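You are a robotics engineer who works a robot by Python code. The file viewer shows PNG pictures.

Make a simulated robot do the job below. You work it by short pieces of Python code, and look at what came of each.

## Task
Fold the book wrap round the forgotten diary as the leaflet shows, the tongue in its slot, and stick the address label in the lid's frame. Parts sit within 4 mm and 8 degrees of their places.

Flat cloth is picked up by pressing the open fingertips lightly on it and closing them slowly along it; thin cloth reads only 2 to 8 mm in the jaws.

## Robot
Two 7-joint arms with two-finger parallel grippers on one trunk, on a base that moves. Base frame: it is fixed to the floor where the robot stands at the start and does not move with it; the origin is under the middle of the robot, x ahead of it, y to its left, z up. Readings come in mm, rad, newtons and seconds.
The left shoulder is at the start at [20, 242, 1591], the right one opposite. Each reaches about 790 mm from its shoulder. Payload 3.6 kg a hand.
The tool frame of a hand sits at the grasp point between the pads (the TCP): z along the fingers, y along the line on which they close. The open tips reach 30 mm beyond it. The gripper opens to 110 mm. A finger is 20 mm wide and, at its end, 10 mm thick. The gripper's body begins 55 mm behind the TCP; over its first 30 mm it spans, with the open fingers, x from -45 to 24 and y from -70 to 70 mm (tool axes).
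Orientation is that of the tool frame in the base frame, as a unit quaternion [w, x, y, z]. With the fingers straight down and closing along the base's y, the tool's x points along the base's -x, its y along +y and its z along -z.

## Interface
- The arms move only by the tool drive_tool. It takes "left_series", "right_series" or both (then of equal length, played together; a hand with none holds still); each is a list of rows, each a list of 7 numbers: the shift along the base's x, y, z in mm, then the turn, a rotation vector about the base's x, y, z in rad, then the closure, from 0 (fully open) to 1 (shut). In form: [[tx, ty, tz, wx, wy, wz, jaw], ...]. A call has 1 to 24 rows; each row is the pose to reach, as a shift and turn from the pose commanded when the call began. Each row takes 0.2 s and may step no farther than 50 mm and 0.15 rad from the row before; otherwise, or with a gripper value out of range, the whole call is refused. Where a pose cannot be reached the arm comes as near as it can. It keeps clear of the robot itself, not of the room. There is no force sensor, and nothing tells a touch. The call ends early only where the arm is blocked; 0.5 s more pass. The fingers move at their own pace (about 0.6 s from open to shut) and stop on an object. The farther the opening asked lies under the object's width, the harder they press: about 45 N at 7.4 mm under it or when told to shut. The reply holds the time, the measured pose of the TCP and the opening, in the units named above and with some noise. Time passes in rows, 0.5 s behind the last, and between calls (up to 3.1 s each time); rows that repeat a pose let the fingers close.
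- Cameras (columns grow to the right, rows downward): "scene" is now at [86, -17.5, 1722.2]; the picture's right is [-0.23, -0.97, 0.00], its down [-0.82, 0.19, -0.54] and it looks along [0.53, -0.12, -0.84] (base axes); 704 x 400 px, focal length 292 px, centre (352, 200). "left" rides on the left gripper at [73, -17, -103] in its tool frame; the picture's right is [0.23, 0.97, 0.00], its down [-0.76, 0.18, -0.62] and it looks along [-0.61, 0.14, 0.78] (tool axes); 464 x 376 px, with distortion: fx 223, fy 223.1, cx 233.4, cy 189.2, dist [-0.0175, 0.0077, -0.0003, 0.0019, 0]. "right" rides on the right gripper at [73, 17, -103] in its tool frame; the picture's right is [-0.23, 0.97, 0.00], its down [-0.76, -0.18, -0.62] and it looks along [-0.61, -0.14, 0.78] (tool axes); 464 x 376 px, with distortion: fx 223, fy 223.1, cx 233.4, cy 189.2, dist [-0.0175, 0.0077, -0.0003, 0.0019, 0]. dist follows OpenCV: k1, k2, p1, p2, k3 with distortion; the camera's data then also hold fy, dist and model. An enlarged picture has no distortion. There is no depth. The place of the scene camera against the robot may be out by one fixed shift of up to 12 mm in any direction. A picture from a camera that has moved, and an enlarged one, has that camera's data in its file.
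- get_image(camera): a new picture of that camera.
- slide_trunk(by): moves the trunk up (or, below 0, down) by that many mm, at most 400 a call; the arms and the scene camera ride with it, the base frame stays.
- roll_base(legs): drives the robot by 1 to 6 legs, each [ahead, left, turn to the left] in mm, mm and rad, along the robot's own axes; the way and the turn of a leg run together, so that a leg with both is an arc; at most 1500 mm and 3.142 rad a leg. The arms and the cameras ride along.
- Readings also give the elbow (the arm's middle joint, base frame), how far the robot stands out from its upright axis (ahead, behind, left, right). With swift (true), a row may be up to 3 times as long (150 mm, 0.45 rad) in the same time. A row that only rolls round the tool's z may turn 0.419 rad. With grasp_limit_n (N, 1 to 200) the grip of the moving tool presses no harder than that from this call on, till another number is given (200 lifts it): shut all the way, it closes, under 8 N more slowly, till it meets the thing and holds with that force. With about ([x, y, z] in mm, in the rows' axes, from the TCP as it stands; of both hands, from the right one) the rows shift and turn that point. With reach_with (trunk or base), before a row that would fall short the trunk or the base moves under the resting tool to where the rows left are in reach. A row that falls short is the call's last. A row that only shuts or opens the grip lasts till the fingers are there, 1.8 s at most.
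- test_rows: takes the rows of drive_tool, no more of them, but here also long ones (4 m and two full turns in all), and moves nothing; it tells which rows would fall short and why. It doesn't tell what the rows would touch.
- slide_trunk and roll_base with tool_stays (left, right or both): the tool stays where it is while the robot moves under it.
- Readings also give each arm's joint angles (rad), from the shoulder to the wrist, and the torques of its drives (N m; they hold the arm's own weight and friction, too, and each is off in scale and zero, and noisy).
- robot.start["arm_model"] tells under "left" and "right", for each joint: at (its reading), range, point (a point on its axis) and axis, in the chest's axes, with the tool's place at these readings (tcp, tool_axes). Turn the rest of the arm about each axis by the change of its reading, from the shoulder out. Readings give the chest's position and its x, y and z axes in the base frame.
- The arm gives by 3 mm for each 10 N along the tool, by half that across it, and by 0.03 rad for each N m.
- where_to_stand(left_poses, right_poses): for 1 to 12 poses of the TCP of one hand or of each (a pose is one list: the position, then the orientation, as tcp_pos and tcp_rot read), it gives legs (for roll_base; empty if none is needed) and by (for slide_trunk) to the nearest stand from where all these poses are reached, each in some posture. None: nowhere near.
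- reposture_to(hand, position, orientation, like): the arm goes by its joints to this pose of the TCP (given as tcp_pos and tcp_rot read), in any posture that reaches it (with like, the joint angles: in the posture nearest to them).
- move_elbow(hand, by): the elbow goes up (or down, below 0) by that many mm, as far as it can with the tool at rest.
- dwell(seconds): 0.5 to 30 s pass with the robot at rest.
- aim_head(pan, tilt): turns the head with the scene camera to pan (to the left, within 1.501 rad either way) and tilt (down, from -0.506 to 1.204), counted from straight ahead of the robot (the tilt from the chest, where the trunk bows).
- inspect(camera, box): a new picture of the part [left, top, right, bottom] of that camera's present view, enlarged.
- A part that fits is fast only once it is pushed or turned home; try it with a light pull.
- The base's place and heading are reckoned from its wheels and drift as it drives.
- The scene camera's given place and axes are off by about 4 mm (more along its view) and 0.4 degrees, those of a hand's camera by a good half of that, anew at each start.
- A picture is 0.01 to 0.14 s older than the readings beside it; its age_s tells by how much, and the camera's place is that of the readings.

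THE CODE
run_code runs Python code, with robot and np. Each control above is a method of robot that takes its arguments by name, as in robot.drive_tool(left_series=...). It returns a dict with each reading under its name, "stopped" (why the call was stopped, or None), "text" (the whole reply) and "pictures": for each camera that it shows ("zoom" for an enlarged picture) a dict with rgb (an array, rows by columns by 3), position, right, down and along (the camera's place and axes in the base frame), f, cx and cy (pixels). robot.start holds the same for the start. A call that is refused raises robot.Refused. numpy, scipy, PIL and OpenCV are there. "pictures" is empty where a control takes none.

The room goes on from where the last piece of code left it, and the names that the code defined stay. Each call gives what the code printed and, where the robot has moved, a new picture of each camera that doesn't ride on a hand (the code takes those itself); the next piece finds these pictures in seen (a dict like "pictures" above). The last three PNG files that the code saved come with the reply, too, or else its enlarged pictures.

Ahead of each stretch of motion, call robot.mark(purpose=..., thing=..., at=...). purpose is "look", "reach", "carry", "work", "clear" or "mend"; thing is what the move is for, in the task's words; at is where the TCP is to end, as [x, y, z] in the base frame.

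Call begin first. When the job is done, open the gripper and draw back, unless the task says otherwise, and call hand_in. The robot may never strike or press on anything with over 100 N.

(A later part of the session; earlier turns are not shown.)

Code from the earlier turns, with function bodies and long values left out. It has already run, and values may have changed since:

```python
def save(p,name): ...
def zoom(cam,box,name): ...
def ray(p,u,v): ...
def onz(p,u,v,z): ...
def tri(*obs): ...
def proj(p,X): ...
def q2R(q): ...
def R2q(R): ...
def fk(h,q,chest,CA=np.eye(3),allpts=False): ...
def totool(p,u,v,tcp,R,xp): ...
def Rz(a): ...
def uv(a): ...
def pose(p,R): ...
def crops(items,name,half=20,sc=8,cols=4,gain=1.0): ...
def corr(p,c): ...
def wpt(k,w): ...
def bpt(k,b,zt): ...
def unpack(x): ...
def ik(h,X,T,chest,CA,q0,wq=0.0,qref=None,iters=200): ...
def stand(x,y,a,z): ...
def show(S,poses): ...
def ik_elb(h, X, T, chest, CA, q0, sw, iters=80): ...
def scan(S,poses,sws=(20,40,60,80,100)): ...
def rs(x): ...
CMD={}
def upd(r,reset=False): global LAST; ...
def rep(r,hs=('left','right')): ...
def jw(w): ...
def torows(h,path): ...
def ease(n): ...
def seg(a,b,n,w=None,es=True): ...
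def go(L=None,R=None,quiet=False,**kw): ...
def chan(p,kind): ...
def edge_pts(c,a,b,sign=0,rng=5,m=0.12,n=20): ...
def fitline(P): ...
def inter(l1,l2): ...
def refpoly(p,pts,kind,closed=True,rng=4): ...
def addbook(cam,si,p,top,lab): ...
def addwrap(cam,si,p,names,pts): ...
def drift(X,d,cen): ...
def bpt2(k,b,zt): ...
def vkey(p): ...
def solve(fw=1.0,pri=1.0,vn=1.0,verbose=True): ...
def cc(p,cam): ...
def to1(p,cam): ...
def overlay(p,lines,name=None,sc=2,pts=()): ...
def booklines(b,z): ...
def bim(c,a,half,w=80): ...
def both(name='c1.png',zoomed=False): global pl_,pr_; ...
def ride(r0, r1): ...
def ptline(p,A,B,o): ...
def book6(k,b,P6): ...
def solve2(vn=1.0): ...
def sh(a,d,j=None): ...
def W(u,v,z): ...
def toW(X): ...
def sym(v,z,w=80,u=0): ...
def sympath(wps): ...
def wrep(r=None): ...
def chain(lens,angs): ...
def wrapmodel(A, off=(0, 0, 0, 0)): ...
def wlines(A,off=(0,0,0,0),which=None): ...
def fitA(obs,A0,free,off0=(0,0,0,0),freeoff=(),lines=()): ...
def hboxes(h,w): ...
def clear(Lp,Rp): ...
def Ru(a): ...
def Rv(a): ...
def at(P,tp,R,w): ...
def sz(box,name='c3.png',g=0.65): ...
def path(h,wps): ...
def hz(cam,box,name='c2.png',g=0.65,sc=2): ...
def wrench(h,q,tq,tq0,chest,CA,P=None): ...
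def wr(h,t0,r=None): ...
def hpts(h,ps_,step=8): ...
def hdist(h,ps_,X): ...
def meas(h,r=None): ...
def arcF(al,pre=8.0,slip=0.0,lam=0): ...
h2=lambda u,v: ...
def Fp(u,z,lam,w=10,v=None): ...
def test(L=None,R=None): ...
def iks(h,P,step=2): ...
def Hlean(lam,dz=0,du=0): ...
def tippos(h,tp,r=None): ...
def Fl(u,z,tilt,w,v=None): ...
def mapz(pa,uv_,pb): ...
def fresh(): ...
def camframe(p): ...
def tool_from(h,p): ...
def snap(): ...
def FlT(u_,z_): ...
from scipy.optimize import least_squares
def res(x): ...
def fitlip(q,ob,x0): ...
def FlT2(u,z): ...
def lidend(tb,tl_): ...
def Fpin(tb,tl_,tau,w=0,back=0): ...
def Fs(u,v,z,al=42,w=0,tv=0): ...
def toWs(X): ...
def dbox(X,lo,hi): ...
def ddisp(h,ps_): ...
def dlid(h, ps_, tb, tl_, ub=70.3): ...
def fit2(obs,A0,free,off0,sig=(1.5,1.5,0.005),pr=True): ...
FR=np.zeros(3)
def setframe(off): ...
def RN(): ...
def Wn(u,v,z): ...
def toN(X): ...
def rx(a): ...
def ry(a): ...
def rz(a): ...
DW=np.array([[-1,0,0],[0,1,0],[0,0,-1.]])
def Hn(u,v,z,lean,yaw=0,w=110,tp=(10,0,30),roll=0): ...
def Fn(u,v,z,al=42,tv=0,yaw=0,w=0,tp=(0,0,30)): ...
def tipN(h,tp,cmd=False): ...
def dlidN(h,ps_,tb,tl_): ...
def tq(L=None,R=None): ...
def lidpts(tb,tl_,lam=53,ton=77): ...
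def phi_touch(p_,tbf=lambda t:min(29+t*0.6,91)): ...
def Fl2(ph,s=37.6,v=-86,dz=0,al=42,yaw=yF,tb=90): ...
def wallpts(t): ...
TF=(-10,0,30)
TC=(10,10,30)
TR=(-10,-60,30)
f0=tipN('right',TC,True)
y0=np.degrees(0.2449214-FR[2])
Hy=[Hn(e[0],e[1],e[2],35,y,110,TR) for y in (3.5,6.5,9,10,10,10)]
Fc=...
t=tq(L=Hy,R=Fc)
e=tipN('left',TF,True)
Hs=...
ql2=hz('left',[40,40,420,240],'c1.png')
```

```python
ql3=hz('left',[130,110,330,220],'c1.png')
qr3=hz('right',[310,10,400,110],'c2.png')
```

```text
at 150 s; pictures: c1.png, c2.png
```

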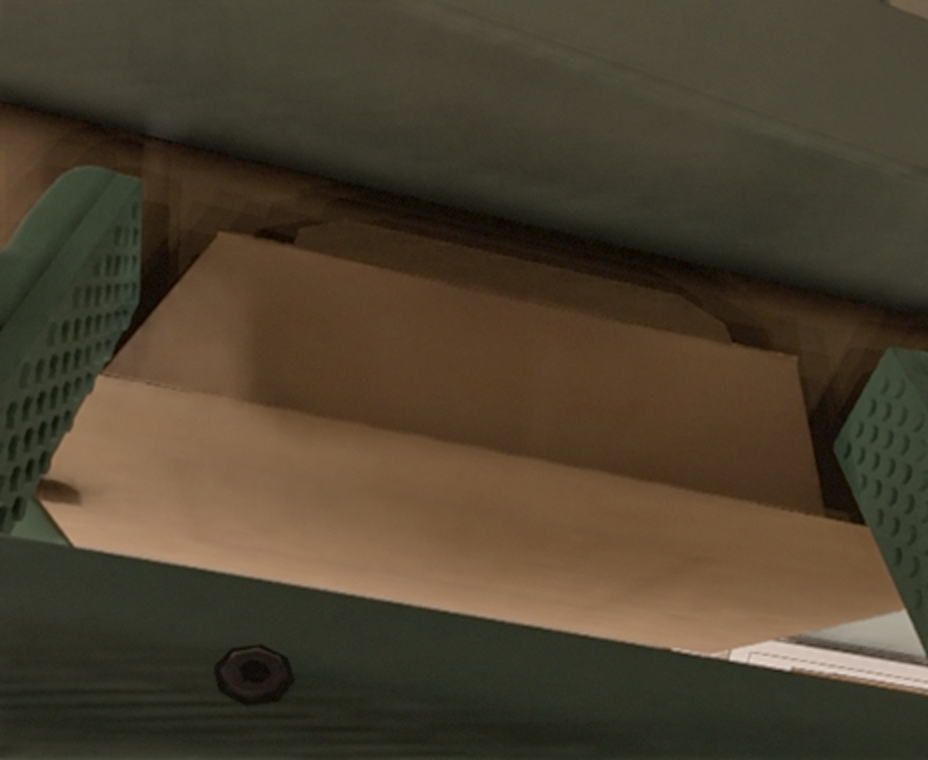

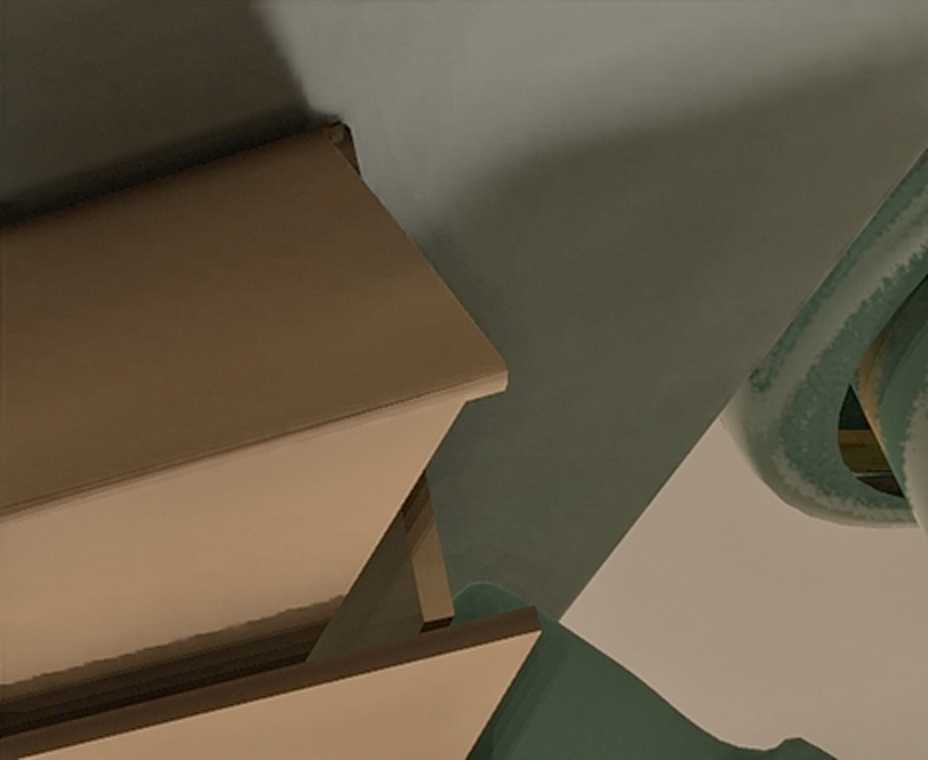

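```python
def fitlocal(q,ob,x0,prior=None,pr=True):
    # x: Eu,Ez,lam,ton,dv,yaw ; outer-surface corners
    def pts(x):
        E=np.array(x[:2]); l=np.radians(180+x[2]); t=l+np.radians(x[3]); U=lambda a:np.array([np.cos(a),np.sin(a)]); N=lambda a:np.array([np.sin(a),-np.cos(a)])
        C=E+22*U(l); d={}
        for sd,sg in (('R',-1),('L',1)):
            for k,p_,hw in (('lip0',E+N(l),53.6),('lip1',C+N(l),42),('ton0',C+N(t),31.7),('ton1',C+5*U(t)+N(t),31.7),('ton2',C+12.2*U(t)+N(t),26.3)):
                v=sg*hw+x[4]; d[k+sd]=Wn(p_[0]-v*x[5],v,p_[1])
        return d,C,C+12.2*U(t)
    def res(x):
        d=pts(x)[0]; r=[]
        for k,v in ob.items(): r+=list(np.array(proj(q,d[k]))-np.array(h2(*v)))
        if prior: r+=[(x[i]-m)/s_ for i,(m,s_) in prior.items()]
        return np.array(r)
    s=least_squares(res,x0); _,C,T=pts(s.x)
    if pr: print('E',s.x[:2].round(1),'lam,ton',s.x[2:4].round(1),'dv,yaw',s.x[4:].round(3),'crease',C.round(1),'tip',T.round(1),'rms',res(s.x).std().round(2))
    return s.x
xl=fitlocal(ql3,{'lip1R':(219,233),'lip1L':(798,357),'lip0L':(823,514),'lip0R':(102,375),'ton1R':(299,228),'ton2R':(345,221),'ton2L':(683,293),'ton1L':(727,324)},[-77,841,53,75,0,0])
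# wall points on the plane of the wall in the same camera
def onwall(q,px,u=-72.9):
    o,d=ray(q,px) if False else (None,None)
import inspect as _i; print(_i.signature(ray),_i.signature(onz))
```

```text
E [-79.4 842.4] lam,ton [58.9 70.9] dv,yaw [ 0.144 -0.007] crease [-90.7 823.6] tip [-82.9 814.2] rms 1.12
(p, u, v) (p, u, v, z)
at 150 s; pictures: none, as the robot has not moved
```

```python
obw={'b_R':(150,252),'b_L':(776,393),'s0R':(370,349),'s0L':(588,395),'s1R':(367,362),'s1L':(587,408),'t_R':(108,372)}
def wres(x):
    a=np.radians(x[2]); U=np.array([-np.cos(a),np.sin(a)]); N=np.array([-np.sin(a),-np.cos(a)]); B=np.array([x[0],x[1]]); r=[]
    for k,(s_,hw) in {'b_':(0,99.6),'s0':(x[5],34.1),'s1':(x[6],34.1),'t_':(39.2,99.6)}.items():
        for sd,sg in (('R',-1),('L',1)):
            if k+sd in obw:
                p_=B+s_*U+N; v=sg*hw+x[3]
                r+=list(np.array(proj(ql2,Wn(p_[0]-v*x[4],v,p_[1])))-np.array(h2(*obw[k+sd])))
    return np.array(r)
s=least_squares(wres,[-72,800.6,88,0,0,15.5,19.7]); print(s.x.round(2),wres(s.x).round(1))
for ton in (71,74,77):
  print('ton',ton)
  for lam in (60,65,70,75,78,80,85,90):
    l=np.radians(lam); t=np.radians(lam+ton)
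    print(lam,'in',round(-22*np.cos(l)-12.2*np.cos(t),1),'depth',round(22*np.sin(l)+12.2*np.sin(t),1),'crease depth',round(22*np.sin(l),1),end=' | ')
  print()
```

```text
[-71.62 801.1   89.49  -0.61  -0.    15.82  20.19] [ 0.9 -0.5 -0.4 -0.6 -0.  -0.2  0.2  0.2  0.  -0.1  0.1  0.1 -0.8  0.9]
ton 71
60 in -3.0 depth 28.3 crease depth 19.1 | 65 in -0.5 depth 28.4 crease depth 19.9 | 70 in 2.0 depth 28.4 crease depth 20.7 | 75 in 4.4 depth 28.1 crease depth 21.3 | 78 in 5.9 depth 27.8 crease depth 21.5 | 80 in 6.9 depth 27.6 crease depth 21.7 | 85 in 9.2 depth 26.9 crease depth 21.9 | 90 in 11.5 depth 26.0 crease depth 22.0 | 
ton 74
60 in -2.5 depth 27.8 crease depth 19.1 | 65 in -0.1 depth 27.9 crease depth 19.9 | 70 in 2.3 depth 27.8 crease depth 20.7 | 75 in 4.8 depth 27.5 crease depth 21.3 | 78 in 6.2 depth 27.2 crease depth 21.5 | 80 in 7.1 depth 27.0 crease depth 21.7 | 85 in 9.5 depth 26.3 crease depth 21.9 | 90 in 11.7 depth 25.4 crease depth 22.0 | 
ton 77
60 in -2.1 depth 27.4 crease depth 19.1 | 65 in 0.3 depth 27.4 crease depth 19.9 | 70 in 2.7 depth 27.3 crease depth 20.7 | 75 in 5.1 depth 27.0 crease depth 21.3 | 78 in 6.5 depth 26.7 crease depth 21.5 | 80 in 7.4 depth 26.4 crease depth 21.7 | 85 in 9.7 depth 25.7 crease depth 21.9 | 90 in 11.9 depth 24.7 crease depth 22.0 |
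at 150 s; pictures: none, as the robot has not moved
```

```python
def H2(u,v,z,lean,yaw,rot,w):
    # right finger's front corner at (u,v,z); rot about the tool's z takes the left finger back and down
    R=RN()@rz(yaw)@ry(-lean)@DW@rz(-rot)
    return at(Wn(u,v,z),np.array([-10,-w/2-3,30.]),R,w)
def lf(ps_,w): return toN(ps_[0]+ps_[1]@np.array([-10,w/2+3,30.])).round(1)
print(tipN('left',(-10,-58,30),True),tipN('left',(-10,-58,30)))
for a in [(-72,-62,830,36,0,16,88),(-72,-62,830,32,0,16,88),(-72,-62,830,32,3,13,88),(-72,-82,830,32,0,13,110),(-72,-82,830,28,0,13,110),(-72,-62,830,36,0,4,88),(-72,-82,830,32,0,3,110),(-72,-66,830,36,-3,18,92)]:
    p_=H2(*a); print(a,lf(p_,a[-1]),(p_[0]-186*p_[1][:,2]).round(0),tq(L=[p_])[:120])
```

```text
[-72.1 -54.7 828. ] [-73.8 -54.2 828. ]
(-72, -62, 830, 36, 0, 16, 88) [-93.   28.4 814.8] [ 410. -406.  991.] left hand would fall short: row 1 (row 1: the arm would meet the robot's body; short by 6.0 mm and 0.07 rad; no clear po
(-72, -62, 830, 32, 0, 16, 88) [-94.   28.4 816.3] [ 421. -403. 1001.] every row is in reach
(-72, -62, 830, 32, 3, 13, 88) [-94.7  28.5 818.8] [ 422. -409. 1002.] left hand would fall short: row 1 (row 1: the arm would meet the robot's body; short by 6.0 mm and 0.07 rad; no clear po
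(-72, -82, 830, 32, 0, 13, 110) [-94.1  31.  816.2] [ 423. -411. 1001.] every row is in reach
(-72, -82, 830, 28, 0, 13, 110) [-95.   31.  817.7] [ 435. -409. 1010.] every row is in reach
(-72, -62, 830, 36, 0, 4, 88) [-77.3  31.8 826.1] [ 416. -401.  997.] every row is in reach
(-72, -82, 830, 32, 0, 3, 110) [-77.1  33.8 826.8] [ 430. -407. 1006.] every row is in reach
(-72, -66, 830, 36, -3, 18, 92) [-91.6  28.4 812.2] [ 410. -401.  990.] left hand would fall short: row 1 (row 1: the arm would meet the robot's body; short by 5.0 mm and 0.052 rad; no clear p
at 150 s; pictures: scene
```

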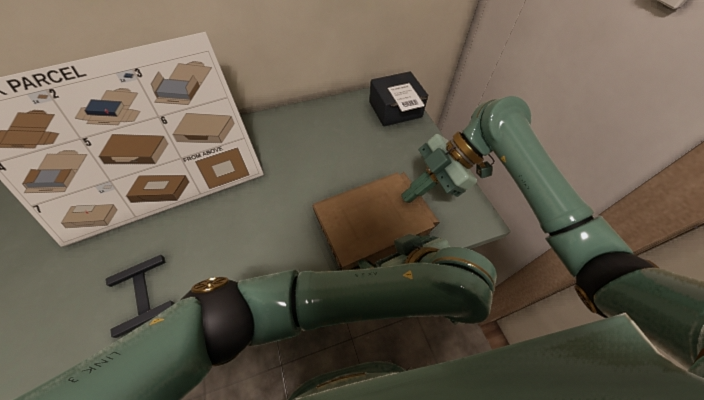

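```python
Hr=[H2(-72.3,-57,828,34.5,0,4,110),H2(-72.6,-61,828.5,33,0,8.5,110),H2(-72.8,-66,828.5,32,0,12,110),H2(-72.8,-74,828.5,31.5,0,12.5,110),H2(-72.8,-82,828.5,31.5,0,12,110)]
for p_ in Hr: print(lf(p_,110),hdist('left',p_,lidpts(91,89,58,72)).min().round(1),toN(hpts('left',p_))[:,2].min().round(1))
t=tq(L=Hr); print(t); clear(Hr,[CMD['right']])
if t.startswith('every'):
    robot.mark(purpose='reach',thing='lip and tongue of the book wrap',at=[float(x) for x in Hr[-1][0]])
    r=go(L=Hr)
    print(tipN('right',TC),tipN('left',(-10,58,30)),tipN('left',(-10,-58,30)))
    ql2=hz('left',[40,40,420,240],'c1.png')
    qr3=hz('right',[310,10,400,110],'c2.png')
```

```text
[-79.   58.7 823.4] 2.1 811.8
[-87.   53.7 819.2] 2.1 807.8
[-93.3  47.5 815.7] 1.8 804.6
[-94.2  39.3 815.4] 1.3 804.4
[-93.4  31.5 815.9] 1.0 804.9
every row is in reach
hand-hand [52, 48, 44, 38, 33]
t 152.2 stopped None base [199.4, -219.0, -0.001] chest [238.3, -220.9, 1223.5] out [511.0, 310.0, 312.0, 453.0]
  left [ 518.2 -388.1  841. ] dev [-0.9  1.5 -1.7] rot dev [ 0.001 -0.001 -0.005] w 109.2 elb [467.0, -127.9, 1039.1] 
      q [0.99, -0.396, -1.784, 1.325, 1.196, -2.171, 2.967] tq [12.02, -7.21, 5.92, 1.3, -1.86, -0.85, 0.14]
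[-12.5 -80.7 840.6] [-93.6  33.1 814.3] [-73.6 -80.5 826.8]
at 152 s; pictures: scene, c1.png, c2.png
```

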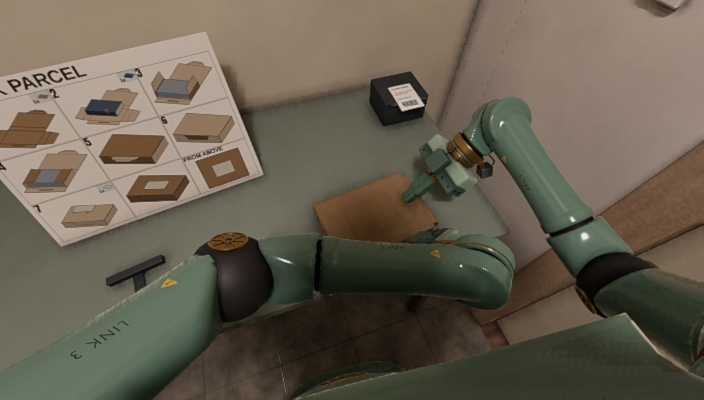

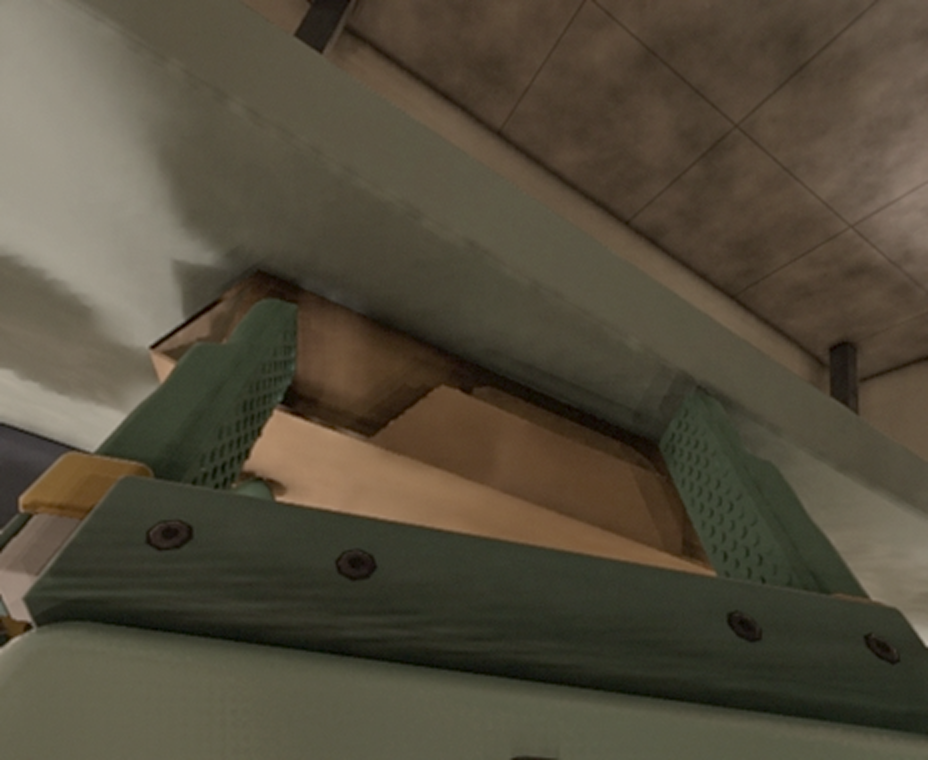

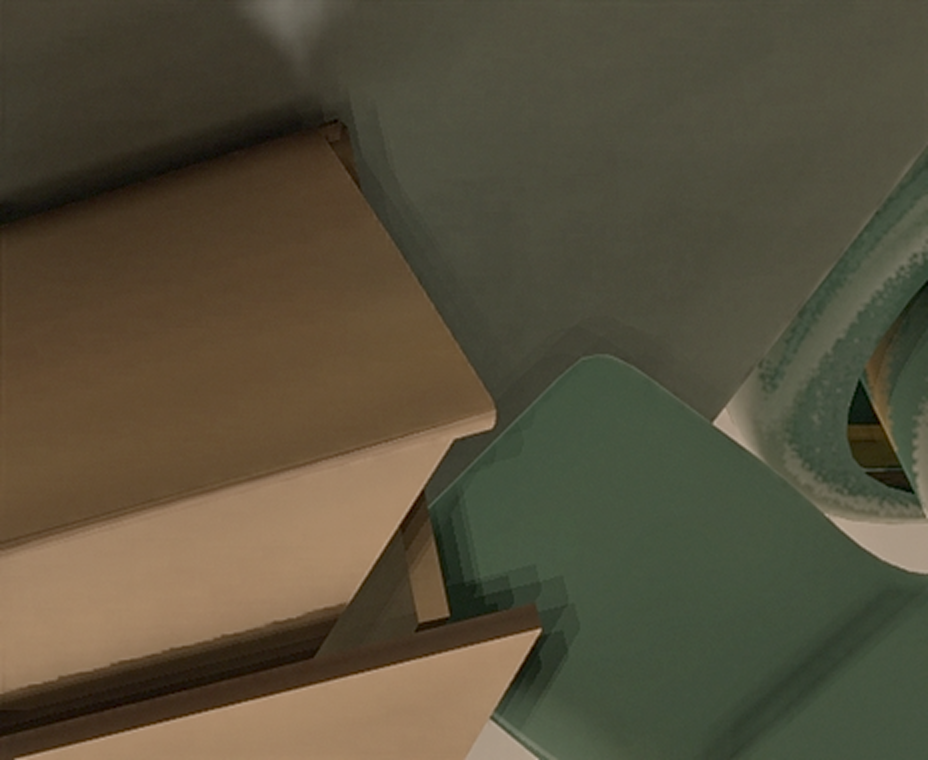

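```python
Fz=lambda z,u=-15: Fn(u,-81,z,42,0,-5,0,TC)
Hq=[H2(-72.7,-82,828.7,31.5,0,10.5,110),H2(-72.5,-82,829,31.5,0,8.5,110),H2(-72.2,-82,829,31.5,0,6.3,110)]
Fq=[Fz(839.5),Fz(842),Fz(843.1)]
print(tq(L=Hq,R=Fq))
robot.mark(purpose='work',thing='tongue of the book wrap',at=[float(x) for x in Hq[-1][0]])
r=go(L=Hq,R=Fq)
print(tipN('right',TC),tipN('left',(-10,58,30)),tipN('left',(-10,-58,30)))
ql3=hz('left',[190,125,330,230],'c1.png')
qr3=hz('right',[310,10,400,110],'c2.png')
```

```text
every row is in reach
t 153.1 stopped None base [199.3, -219.0, -0.001] chest [238.4, -221.4, 1224.0] out [511.0, 310.0, 311.0, 456.0]
  left [ 522.7 -387.6  845.8] dev [-1.2 -1.  -0.3] rot dev [-0.004  0.006 -0.004] w 109.6 elb [463.2, -123.5, 1035.4] 
      q [0.967, -0.38, -1.738, 1.335, 1.169, -2.194, 2.841] tq [12.8, -6.88, 5.92, 1.07, -2.09, -1.34, 0.1]
  right [ 633.8 -431.5  872.3] dev [1.6 1.8 0.2] rot dev [ 0.001 -0.006 -0.005] w 0.0 elb [367.4, -608.8, 966.2] 
      q [0.415, 0.501, -0.209, 1.641, 2.0, -2.086, -0.623] tq [7.04, 5.38, 1.96, 3.72, 0.26, -0.37, 0.1]
[-12.8 -79.6 843.3] [-84.3  32.5 821.8] [-73.9 -82.8 828.7]
at 153 s; pictures: scene, c1.png, c2.png
```

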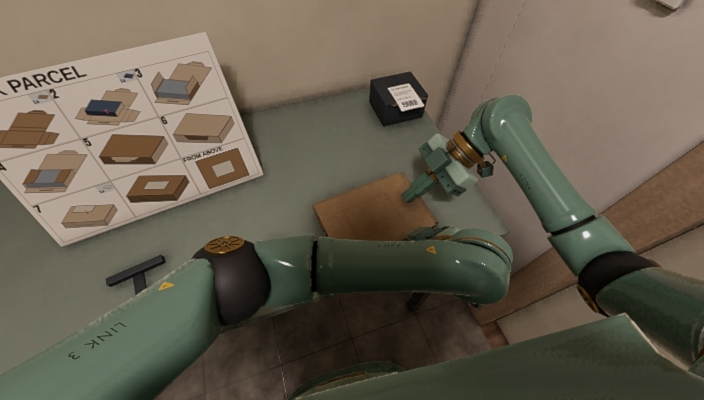

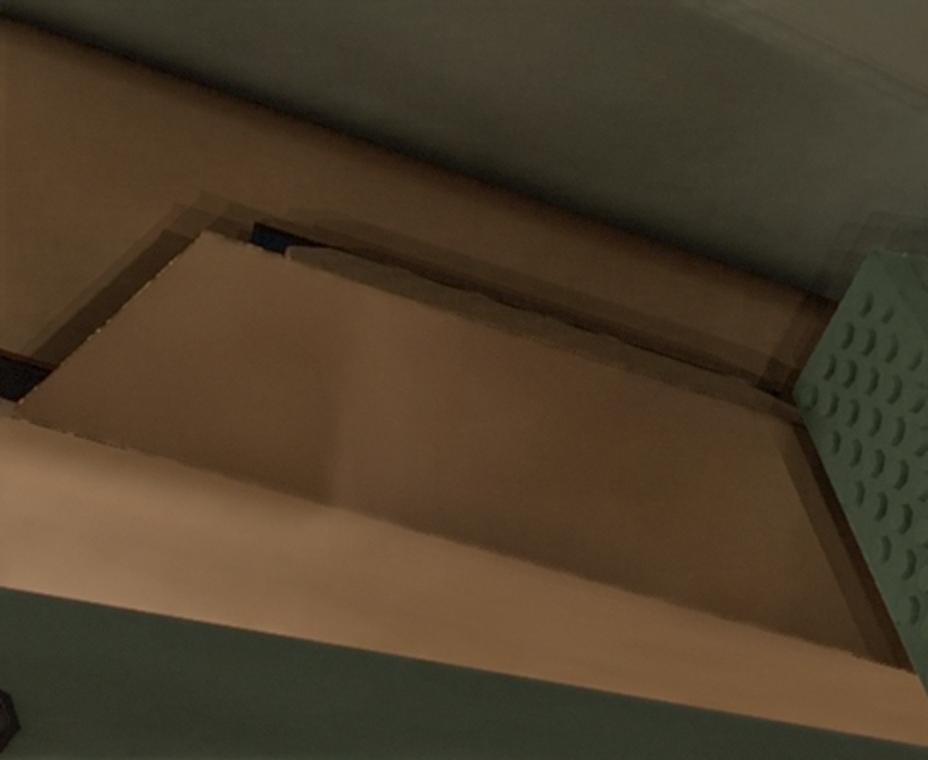

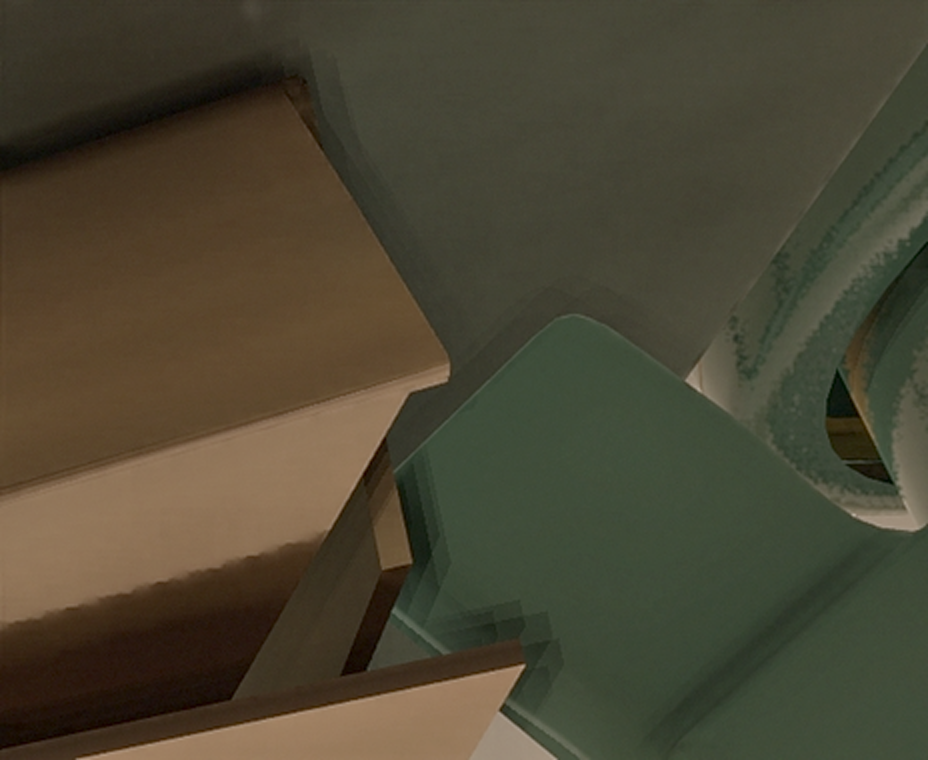

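```python
xl=fitlocal(ql3,{'lip1R':(204,232),'lip0R':(16,409),'ton0R':(288,260),'ton1R':(288,248),'ton2R':(322,249),'ton2L':(742,381)},[-79,847,72,73,0,0],prior={5:(0,0.005),3:(72,2)})
def onU(q,px,u):
    d=np.array(ray(q,*px)); 
    d=d if d.ndim==1 else d[1]
    o=toN(q['position']); dd=d@RN(); t=(u-o[0])/dd[0]; return (o+t*dd).round(1)
print(onU(ql3,h2(256,223),-72.8),onU(ql3,h2(760,384),-72.8),onU(ql3,h2(322,249),-75.3),onU(ql3,h2(742,381),-75.3))
q4=hz('left',[215,148,255,176],'c1.png',g=0.55)
```

```text
E [-78.4 848.5] lam,ton [71.4 71.4] dv,yaw [ 1.515 -0.002] crease [-85.4 827.6] tip [-75.7 820.2] rms 1.87
[-72.8 -32.4 816.8] [-72.8  32.3 817.1] [-75.3 -24.9 818.8] [-75.3  28.4 818.9]
at 153 s; pictures: c1.png
```

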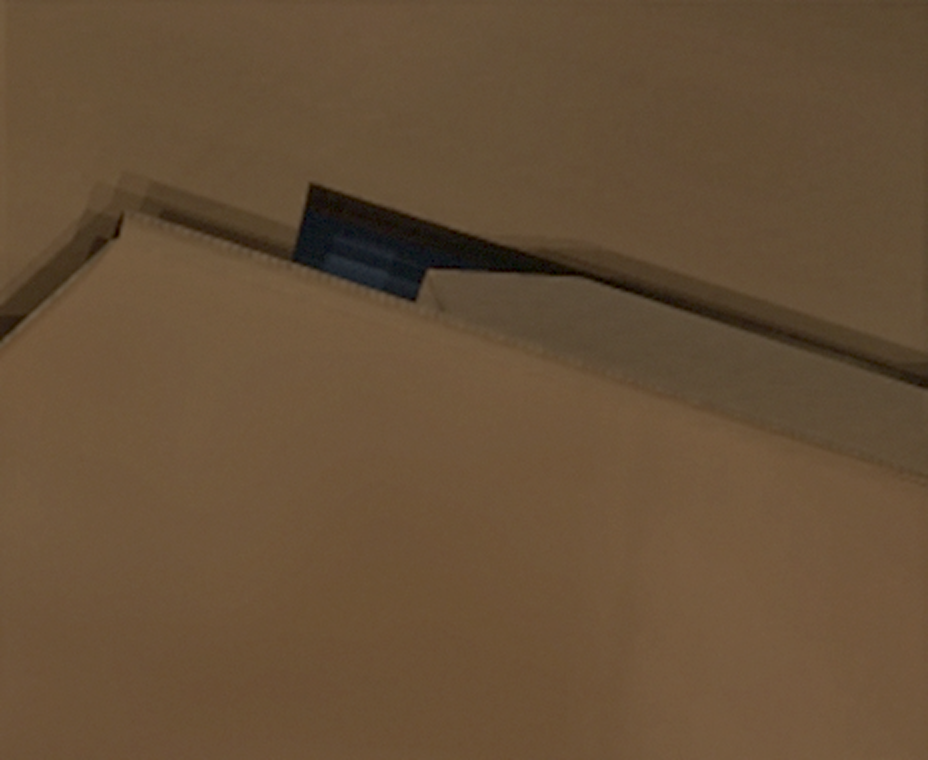

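```python
Hq=[H2(-72.2,-82,829,31.5,-0.5,6.3,110),H2(-72.1,-82,828.7,31.5,-1.7,6.3,110)]
Fq=[Fz(842.2),Fz(842.0)]
print([lf(p_,110) for p_ in Hq])
r=go(L=Hq,R=Fq)
print(tipN('right',TC),tipN('left',(-10,58,30)),tipN('left',(-10,-58,30)))
ql3=hz('left',[190,125,330,230],'c1.png')
q4=hz('left',[215,148,255,176],'c2.png',g=0.55)
```

```text
[array([-82. ,  33.4, 822.3]), array([-79.5,  33.6, 822. ])]
t 153.9 stopped None base [199.4, -219.0, -0.001] chest [238.6, -221.0, 1223.3] out [511.0, 310.0, 311.0, 456.0]
  left [ 525.  -386.4  844.5] dev [-0.4 -1.  -1.3] rot dev [-0.004  0.004 -0.002] w 109.6 elb [458.9, -115.1, 1026.7] 
      q [0.927, -0.363, -1.698, 1.351, 1.112, -2.203, 2.782] tq [11.54, -6.67, 6.23, 1.97, -1.97, -1.43, 0.0]
  right [ 633.  -433.7  874.1] dev [ 0.8 -0.4  3.1] rot dev [ 0.004 -0.006 -0.005] w 0.0 elb [366.7, -606.5, 964.2] 
      q [0.415, 0.503, -0.208, 1.641, 2.004, -2.086, -0.623] tq [5.86, 5.55, 2.35, 2.67, -0.3, -0.74, 0.03]
[-14.1 -81.5 845.1] [-80.2  32.6 820.5] [-72.9 -83.  827.5]
at 154 s; pictures: scene, c1.png, c2.png
```

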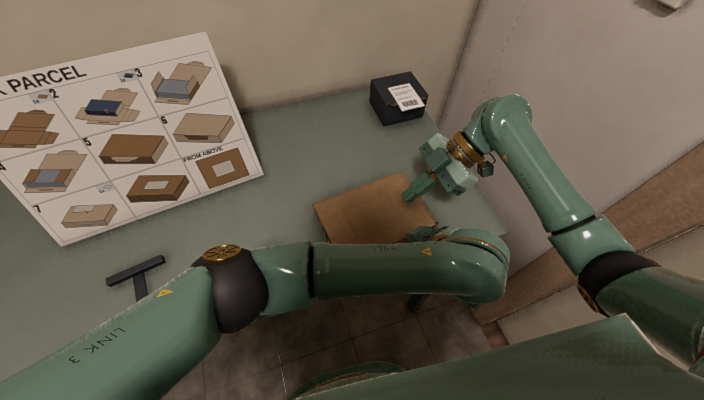

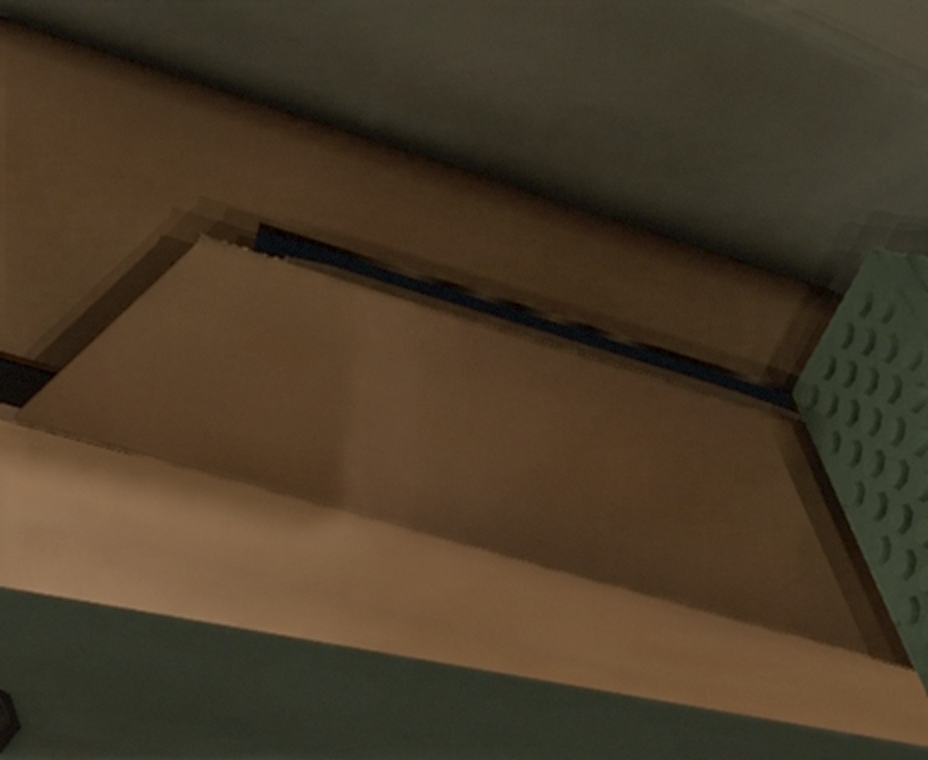

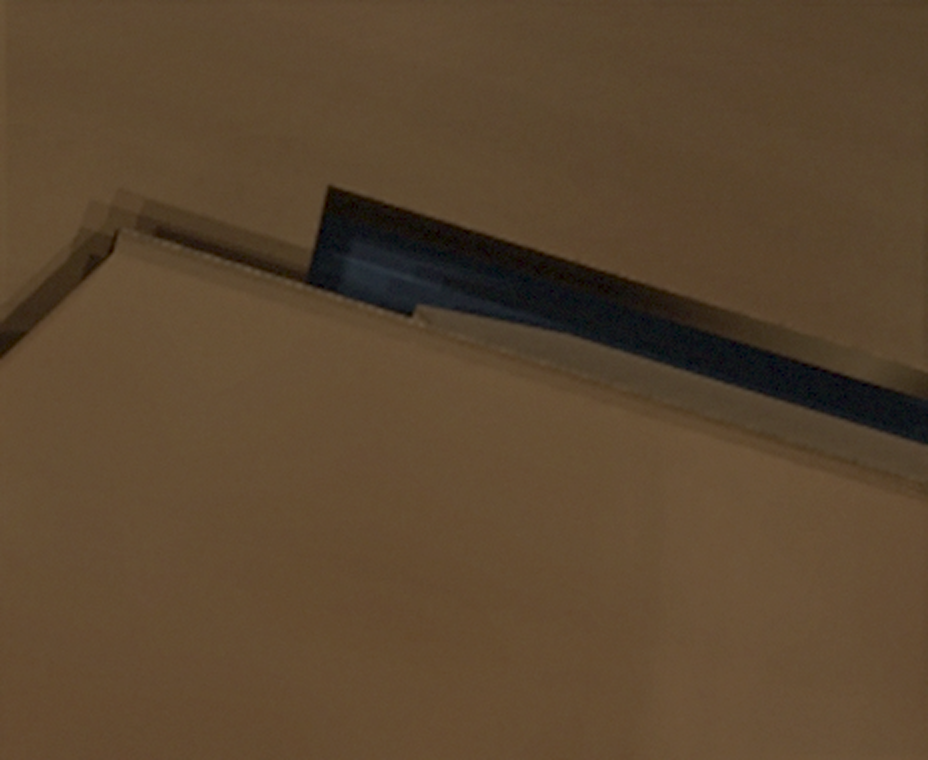

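```python
xl=fitlocal(ql3,{'lip1R':(201,236),'lip0R':(17,411),'ton0R':(287,260),'ton2R':(322,263),'lip0L':(915,669)} if False else {'lip1R':(201,236),'lip0R':(17,411),'ton0R':(286,260),'ton2R':(322,263)},[-79,847,78,73,0,0],prior={5:(0,0.005),3:(72,2),0:(-78.4,0.7)})
print(onU(q4,h2(330,185),-72.8),onU(q4,h2(575,333),-72.8),onU(q4,h2(575,333),-71.8))
qr3=hz('right',[310,10,400,110],'c2.png')
```

```text
E [-78.5 849.7] lam,ton [77.3 71.4] dv,yaw [ 1.117 -0.002] crease [-83.4 828.3] tip [-73.  821.9] rms 1.72
[-72.8 -32.8 817.9] [-72.8 -24.1 820.5] [-71.8 -23.9 820. ]
at 154 s; pictures: c2.png
```

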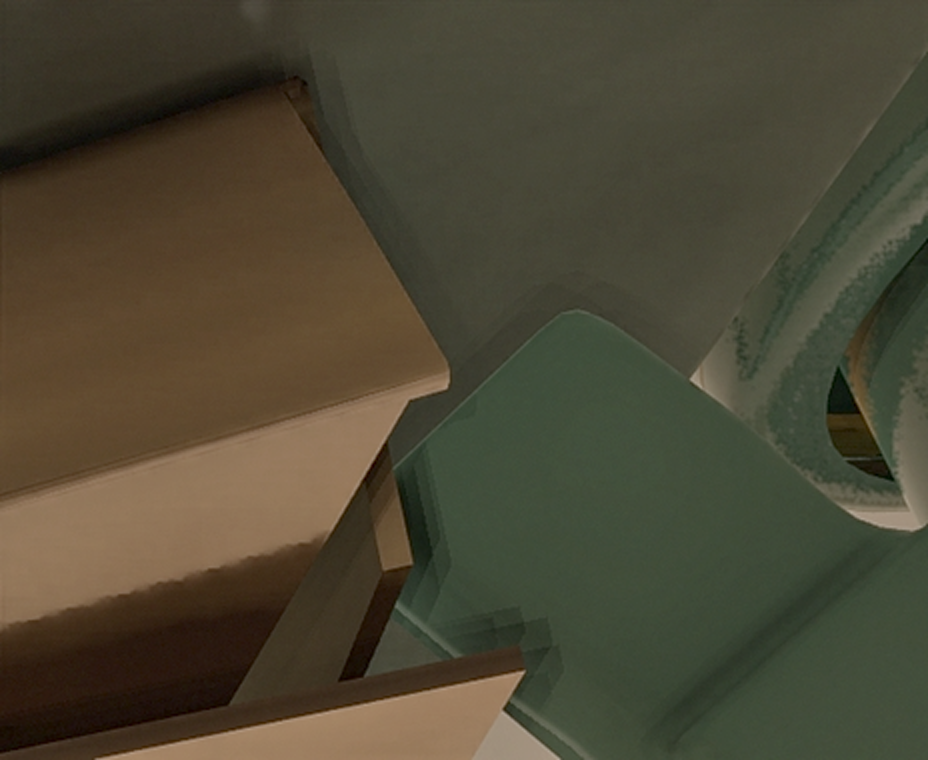

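```python
Hq=[H2(-72.1,-82,827,31.5,-1.7,6.3,110),H2(-72.1,-82,826.3,31.5,-2.6,6.3,110)]
Fq=[Fz(840.8),Fz(840.3)]
r=go(L=Hq,R=Fq)
print(tipN('right',TC),tipN('left',(-10,58,30)),tipN('left',(-10,-58,30)))
ql3=hz('left',[190,125,330,230],'c1.png')
q4=hz('left',[215,148,255,176],'c2.png',g=0.55)
qr3=hz('right',[310,10,400,110],'c3.png')
```

```text
t 154.7 stopped None base [199.4, -219.0, -0.001] chest [238.7, -221.2, 1223.4] out [510.0, 310.0, 310.0, 456.0]
  left [ 525.  -386.3  842.2] dev [-1.2 -1.5 -1.2] rot dev [-0.01  -0.001 -0.005] w 109.6 elb [458.1, -111.3, 1022.6] 
      q [0.908, -0.349, -1.688, 1.363, 1.068, -2.185, 2.744] tq [11.72, -6.48, 5.38, 2.58, -1.61, -1.45, 0.0]
  right [ 632.5 -434.5  871.9] dev [ 0.3 -1.2  2.6] rot dev [ 0.007 -0.006 -0.004] w 0.0 elb [365.4, -607.5, 965.8] 
      q [0.41, 0.501, -0.204, 1.639, 2.002, -2.082, -0.632] tq [5.55, 6.07, 2.58, 2.75, -0.51, -0.96, 0.06]
[-14.7 -82.1 842.9] [-79.   32.1 817.9] [-73.9 -83.5 825.7]
at 155 s; pictures: scene, c1.png, c2.png, c3.png
```

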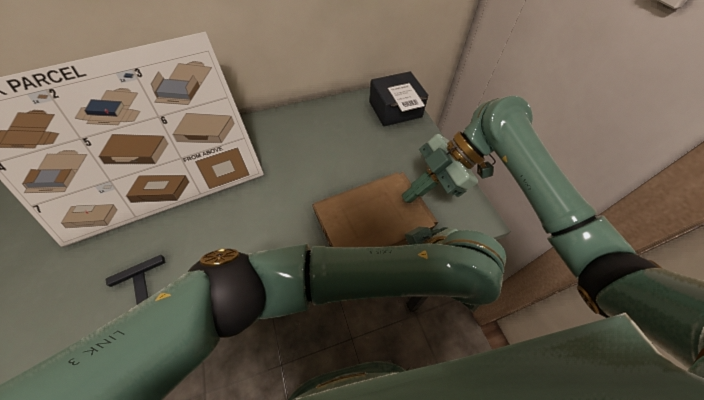

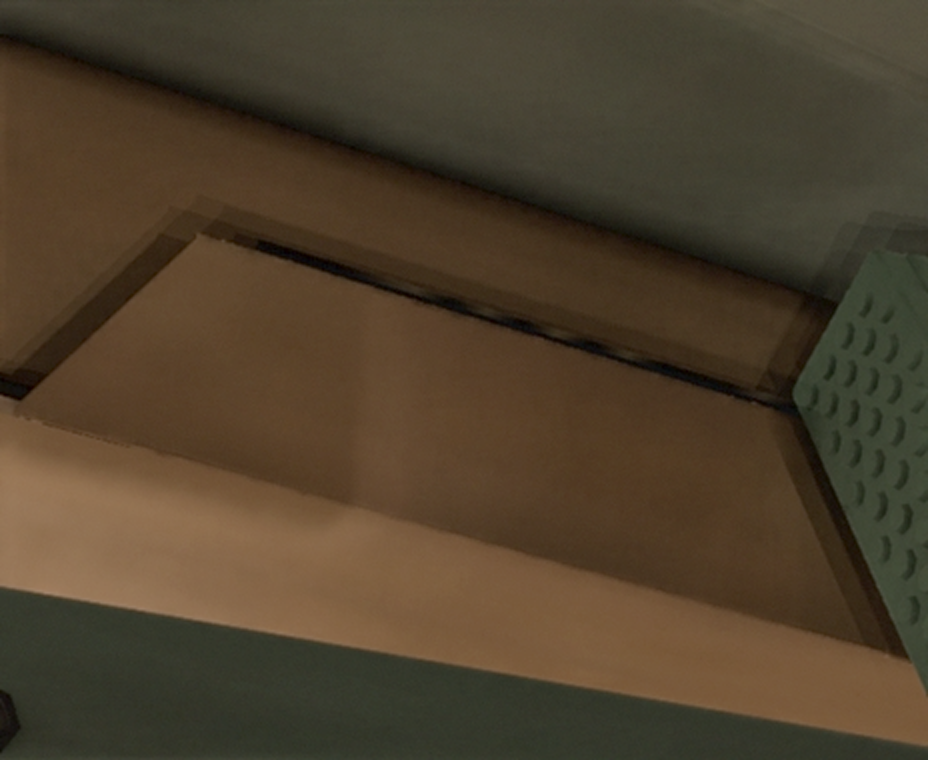

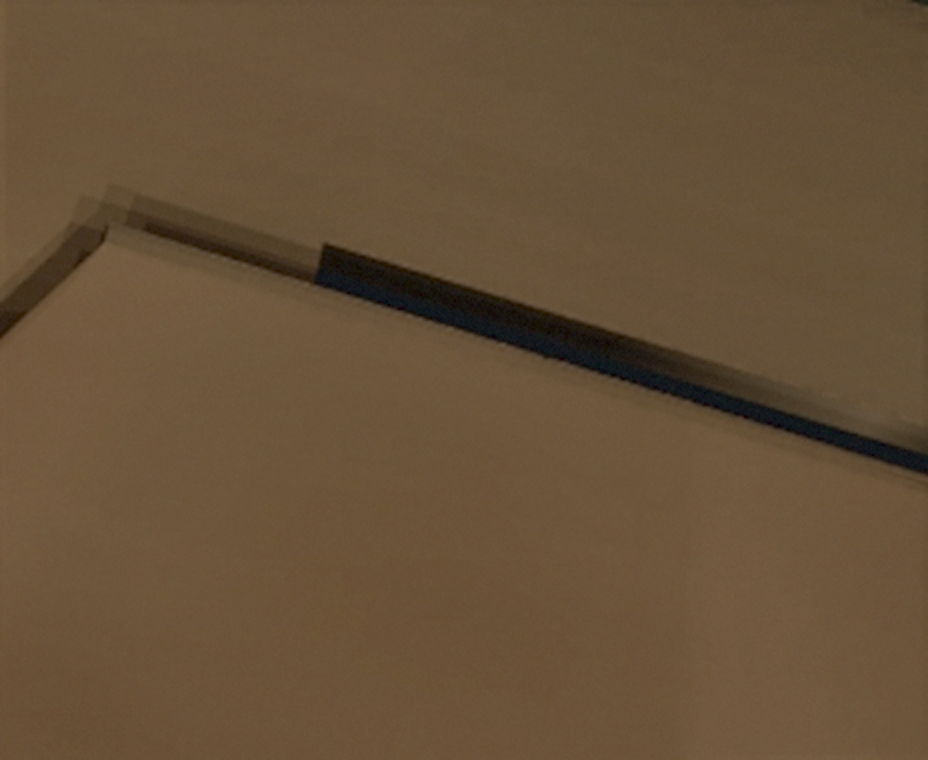

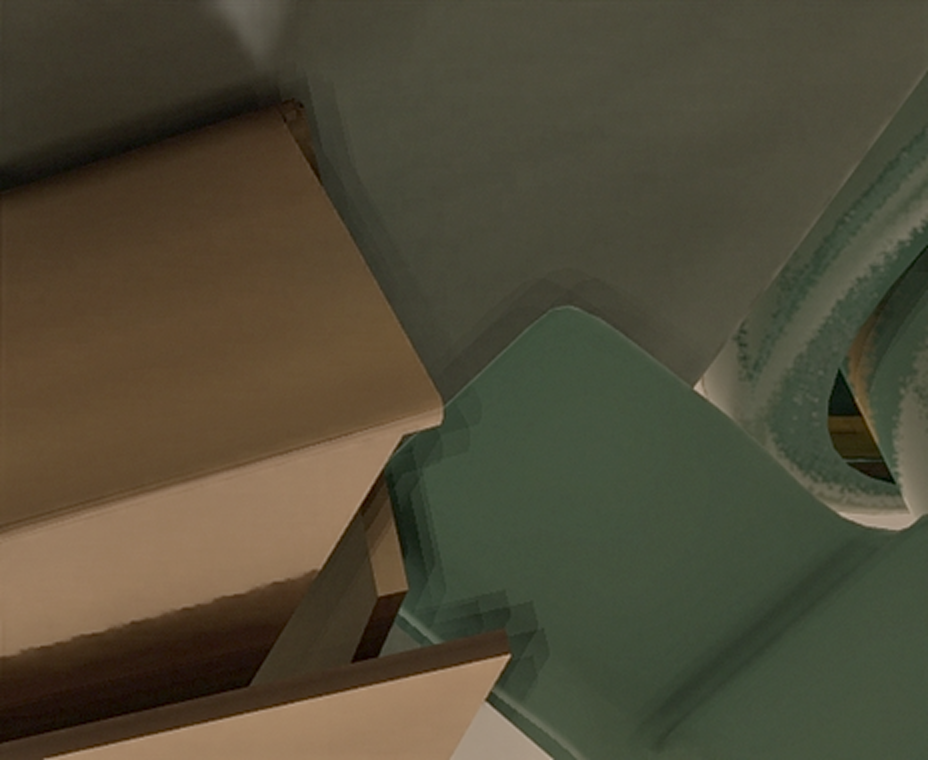

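```python
q5=hz('left',[230,156,250,170],'c2.png',g=0.45)
ql2=hz('left',[110,100,350,240],'c1.png',g=0.55)
xl=fitlocal(ql3,{'lip1R':(198,235),'lip0R':(14,408)},[-78,846,80,72,0,0],prior={5:(0,0.005),3:(72,1),0:(-77.8,0.5)})
print(onU(q4,h2(324,244),-72.8))
```

```text
E [-78.  846.4] lam,ton [75.2 72. ] dv,yaw [ 0.305 -0.001] crease [-83.7 825.1] tip [-73.4 818.5] rms 1.93
[-72.8 -33.6 817.3]
at 155 s; pictures: c2.png, c1.png
```

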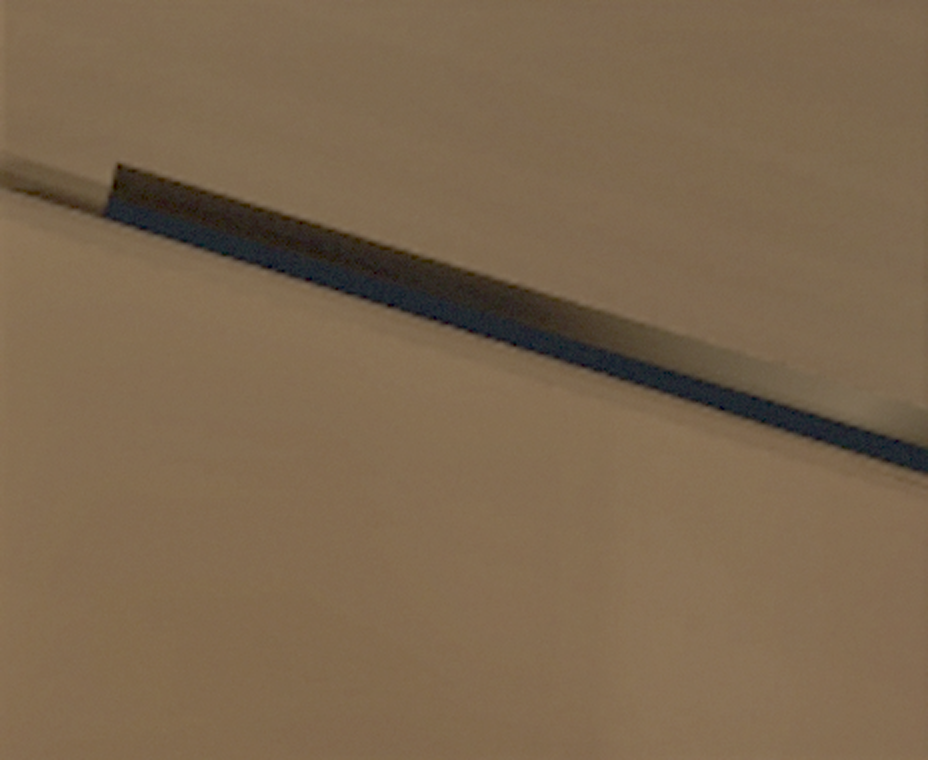

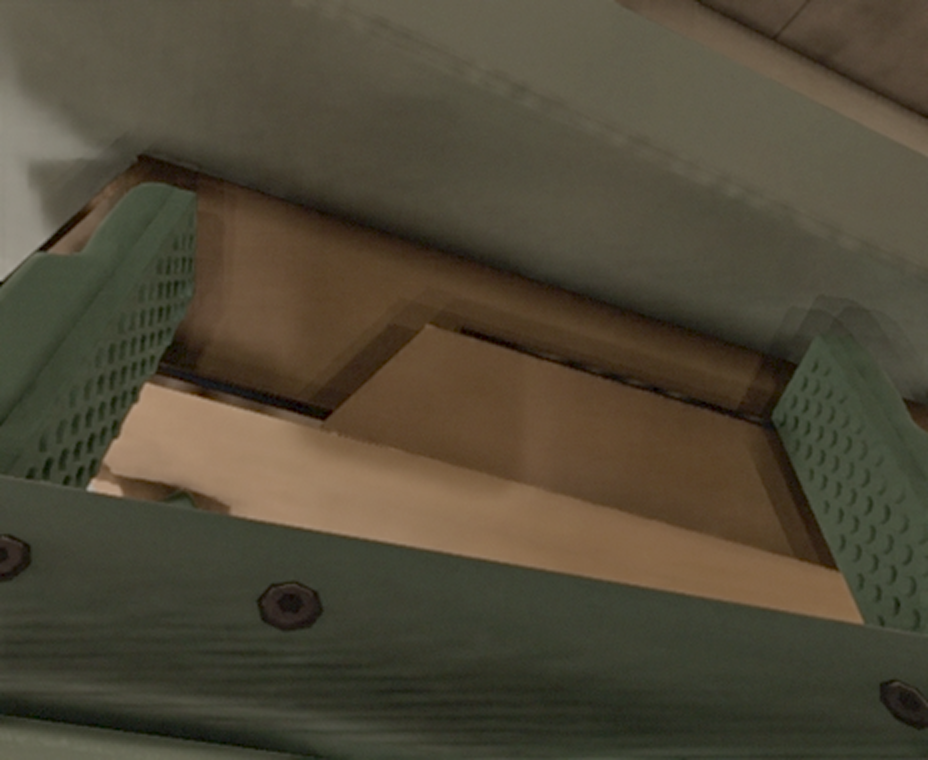

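```python
Hq=[H2(-72.1,-82,825.5,31.5,-3.6,6.3,110),H2(-72.1,-82,825,31.5,-4.3,6.0,110)]
Fq=[Fz(839.5),Fz(838.7)]
print([lf(p_,110) for p_ in Hq])
r=go(L=Hq,R=Fq)
print(tipN('right',TC),tipN('left',(-10,58,30)),tipN('left',(-10,-58,30)))
ql3=hz('left',[190,125,330,230],'c1.png')
q4=hz('left',[215,148,255,176],'c2.png',g=0.55)
qr3=hz('right',[310,10,400,110],'c3.png')
```

```text
[array([-75.7,  33.8, 818.8]), array([-73.8,  33.8, 818.7])]
t 155.6 stopped None base [199.4, -219.0, -0.001] chest [237.7, -221.8, 1226.1] out [511.0, 310.0, 309.0, 455.0]
  left [ 526.4 -385.   841.2] dev [-1.6 -1.5 -1. ] rot dev [-0.008 -0.    -0.005] w 109.6 elb [449.7, -108.7, 1012.5] 
      q [0.867, -0.33, -1.653, 1.377, 1.005, -2.18, 2.67] tq [11.33, -6.88, 5.35, 2.69, -1.5, -1.29, 0.02]
  right [ 632.4 -432.8  870.5] dev [0.2 0.5 2.8] rot dev [ 0.007 -0.004 -0.001] w 0.0 elb [365.0, -606.5, 964.6] 
      q [0.412, 0.497, -0.206, 1.632, 1.997, -2.082, -0.637] tq [6.38, 5.79, 2.5, 3.0, -0.35, -0.51, 0.03]
[-14.5 -80.4 841.5] [-75.4  32.4 817.2] [-74.2 -83.3 824.4]
at 156 s; pictures: scene, c1.png, c2.png, c3.png
```

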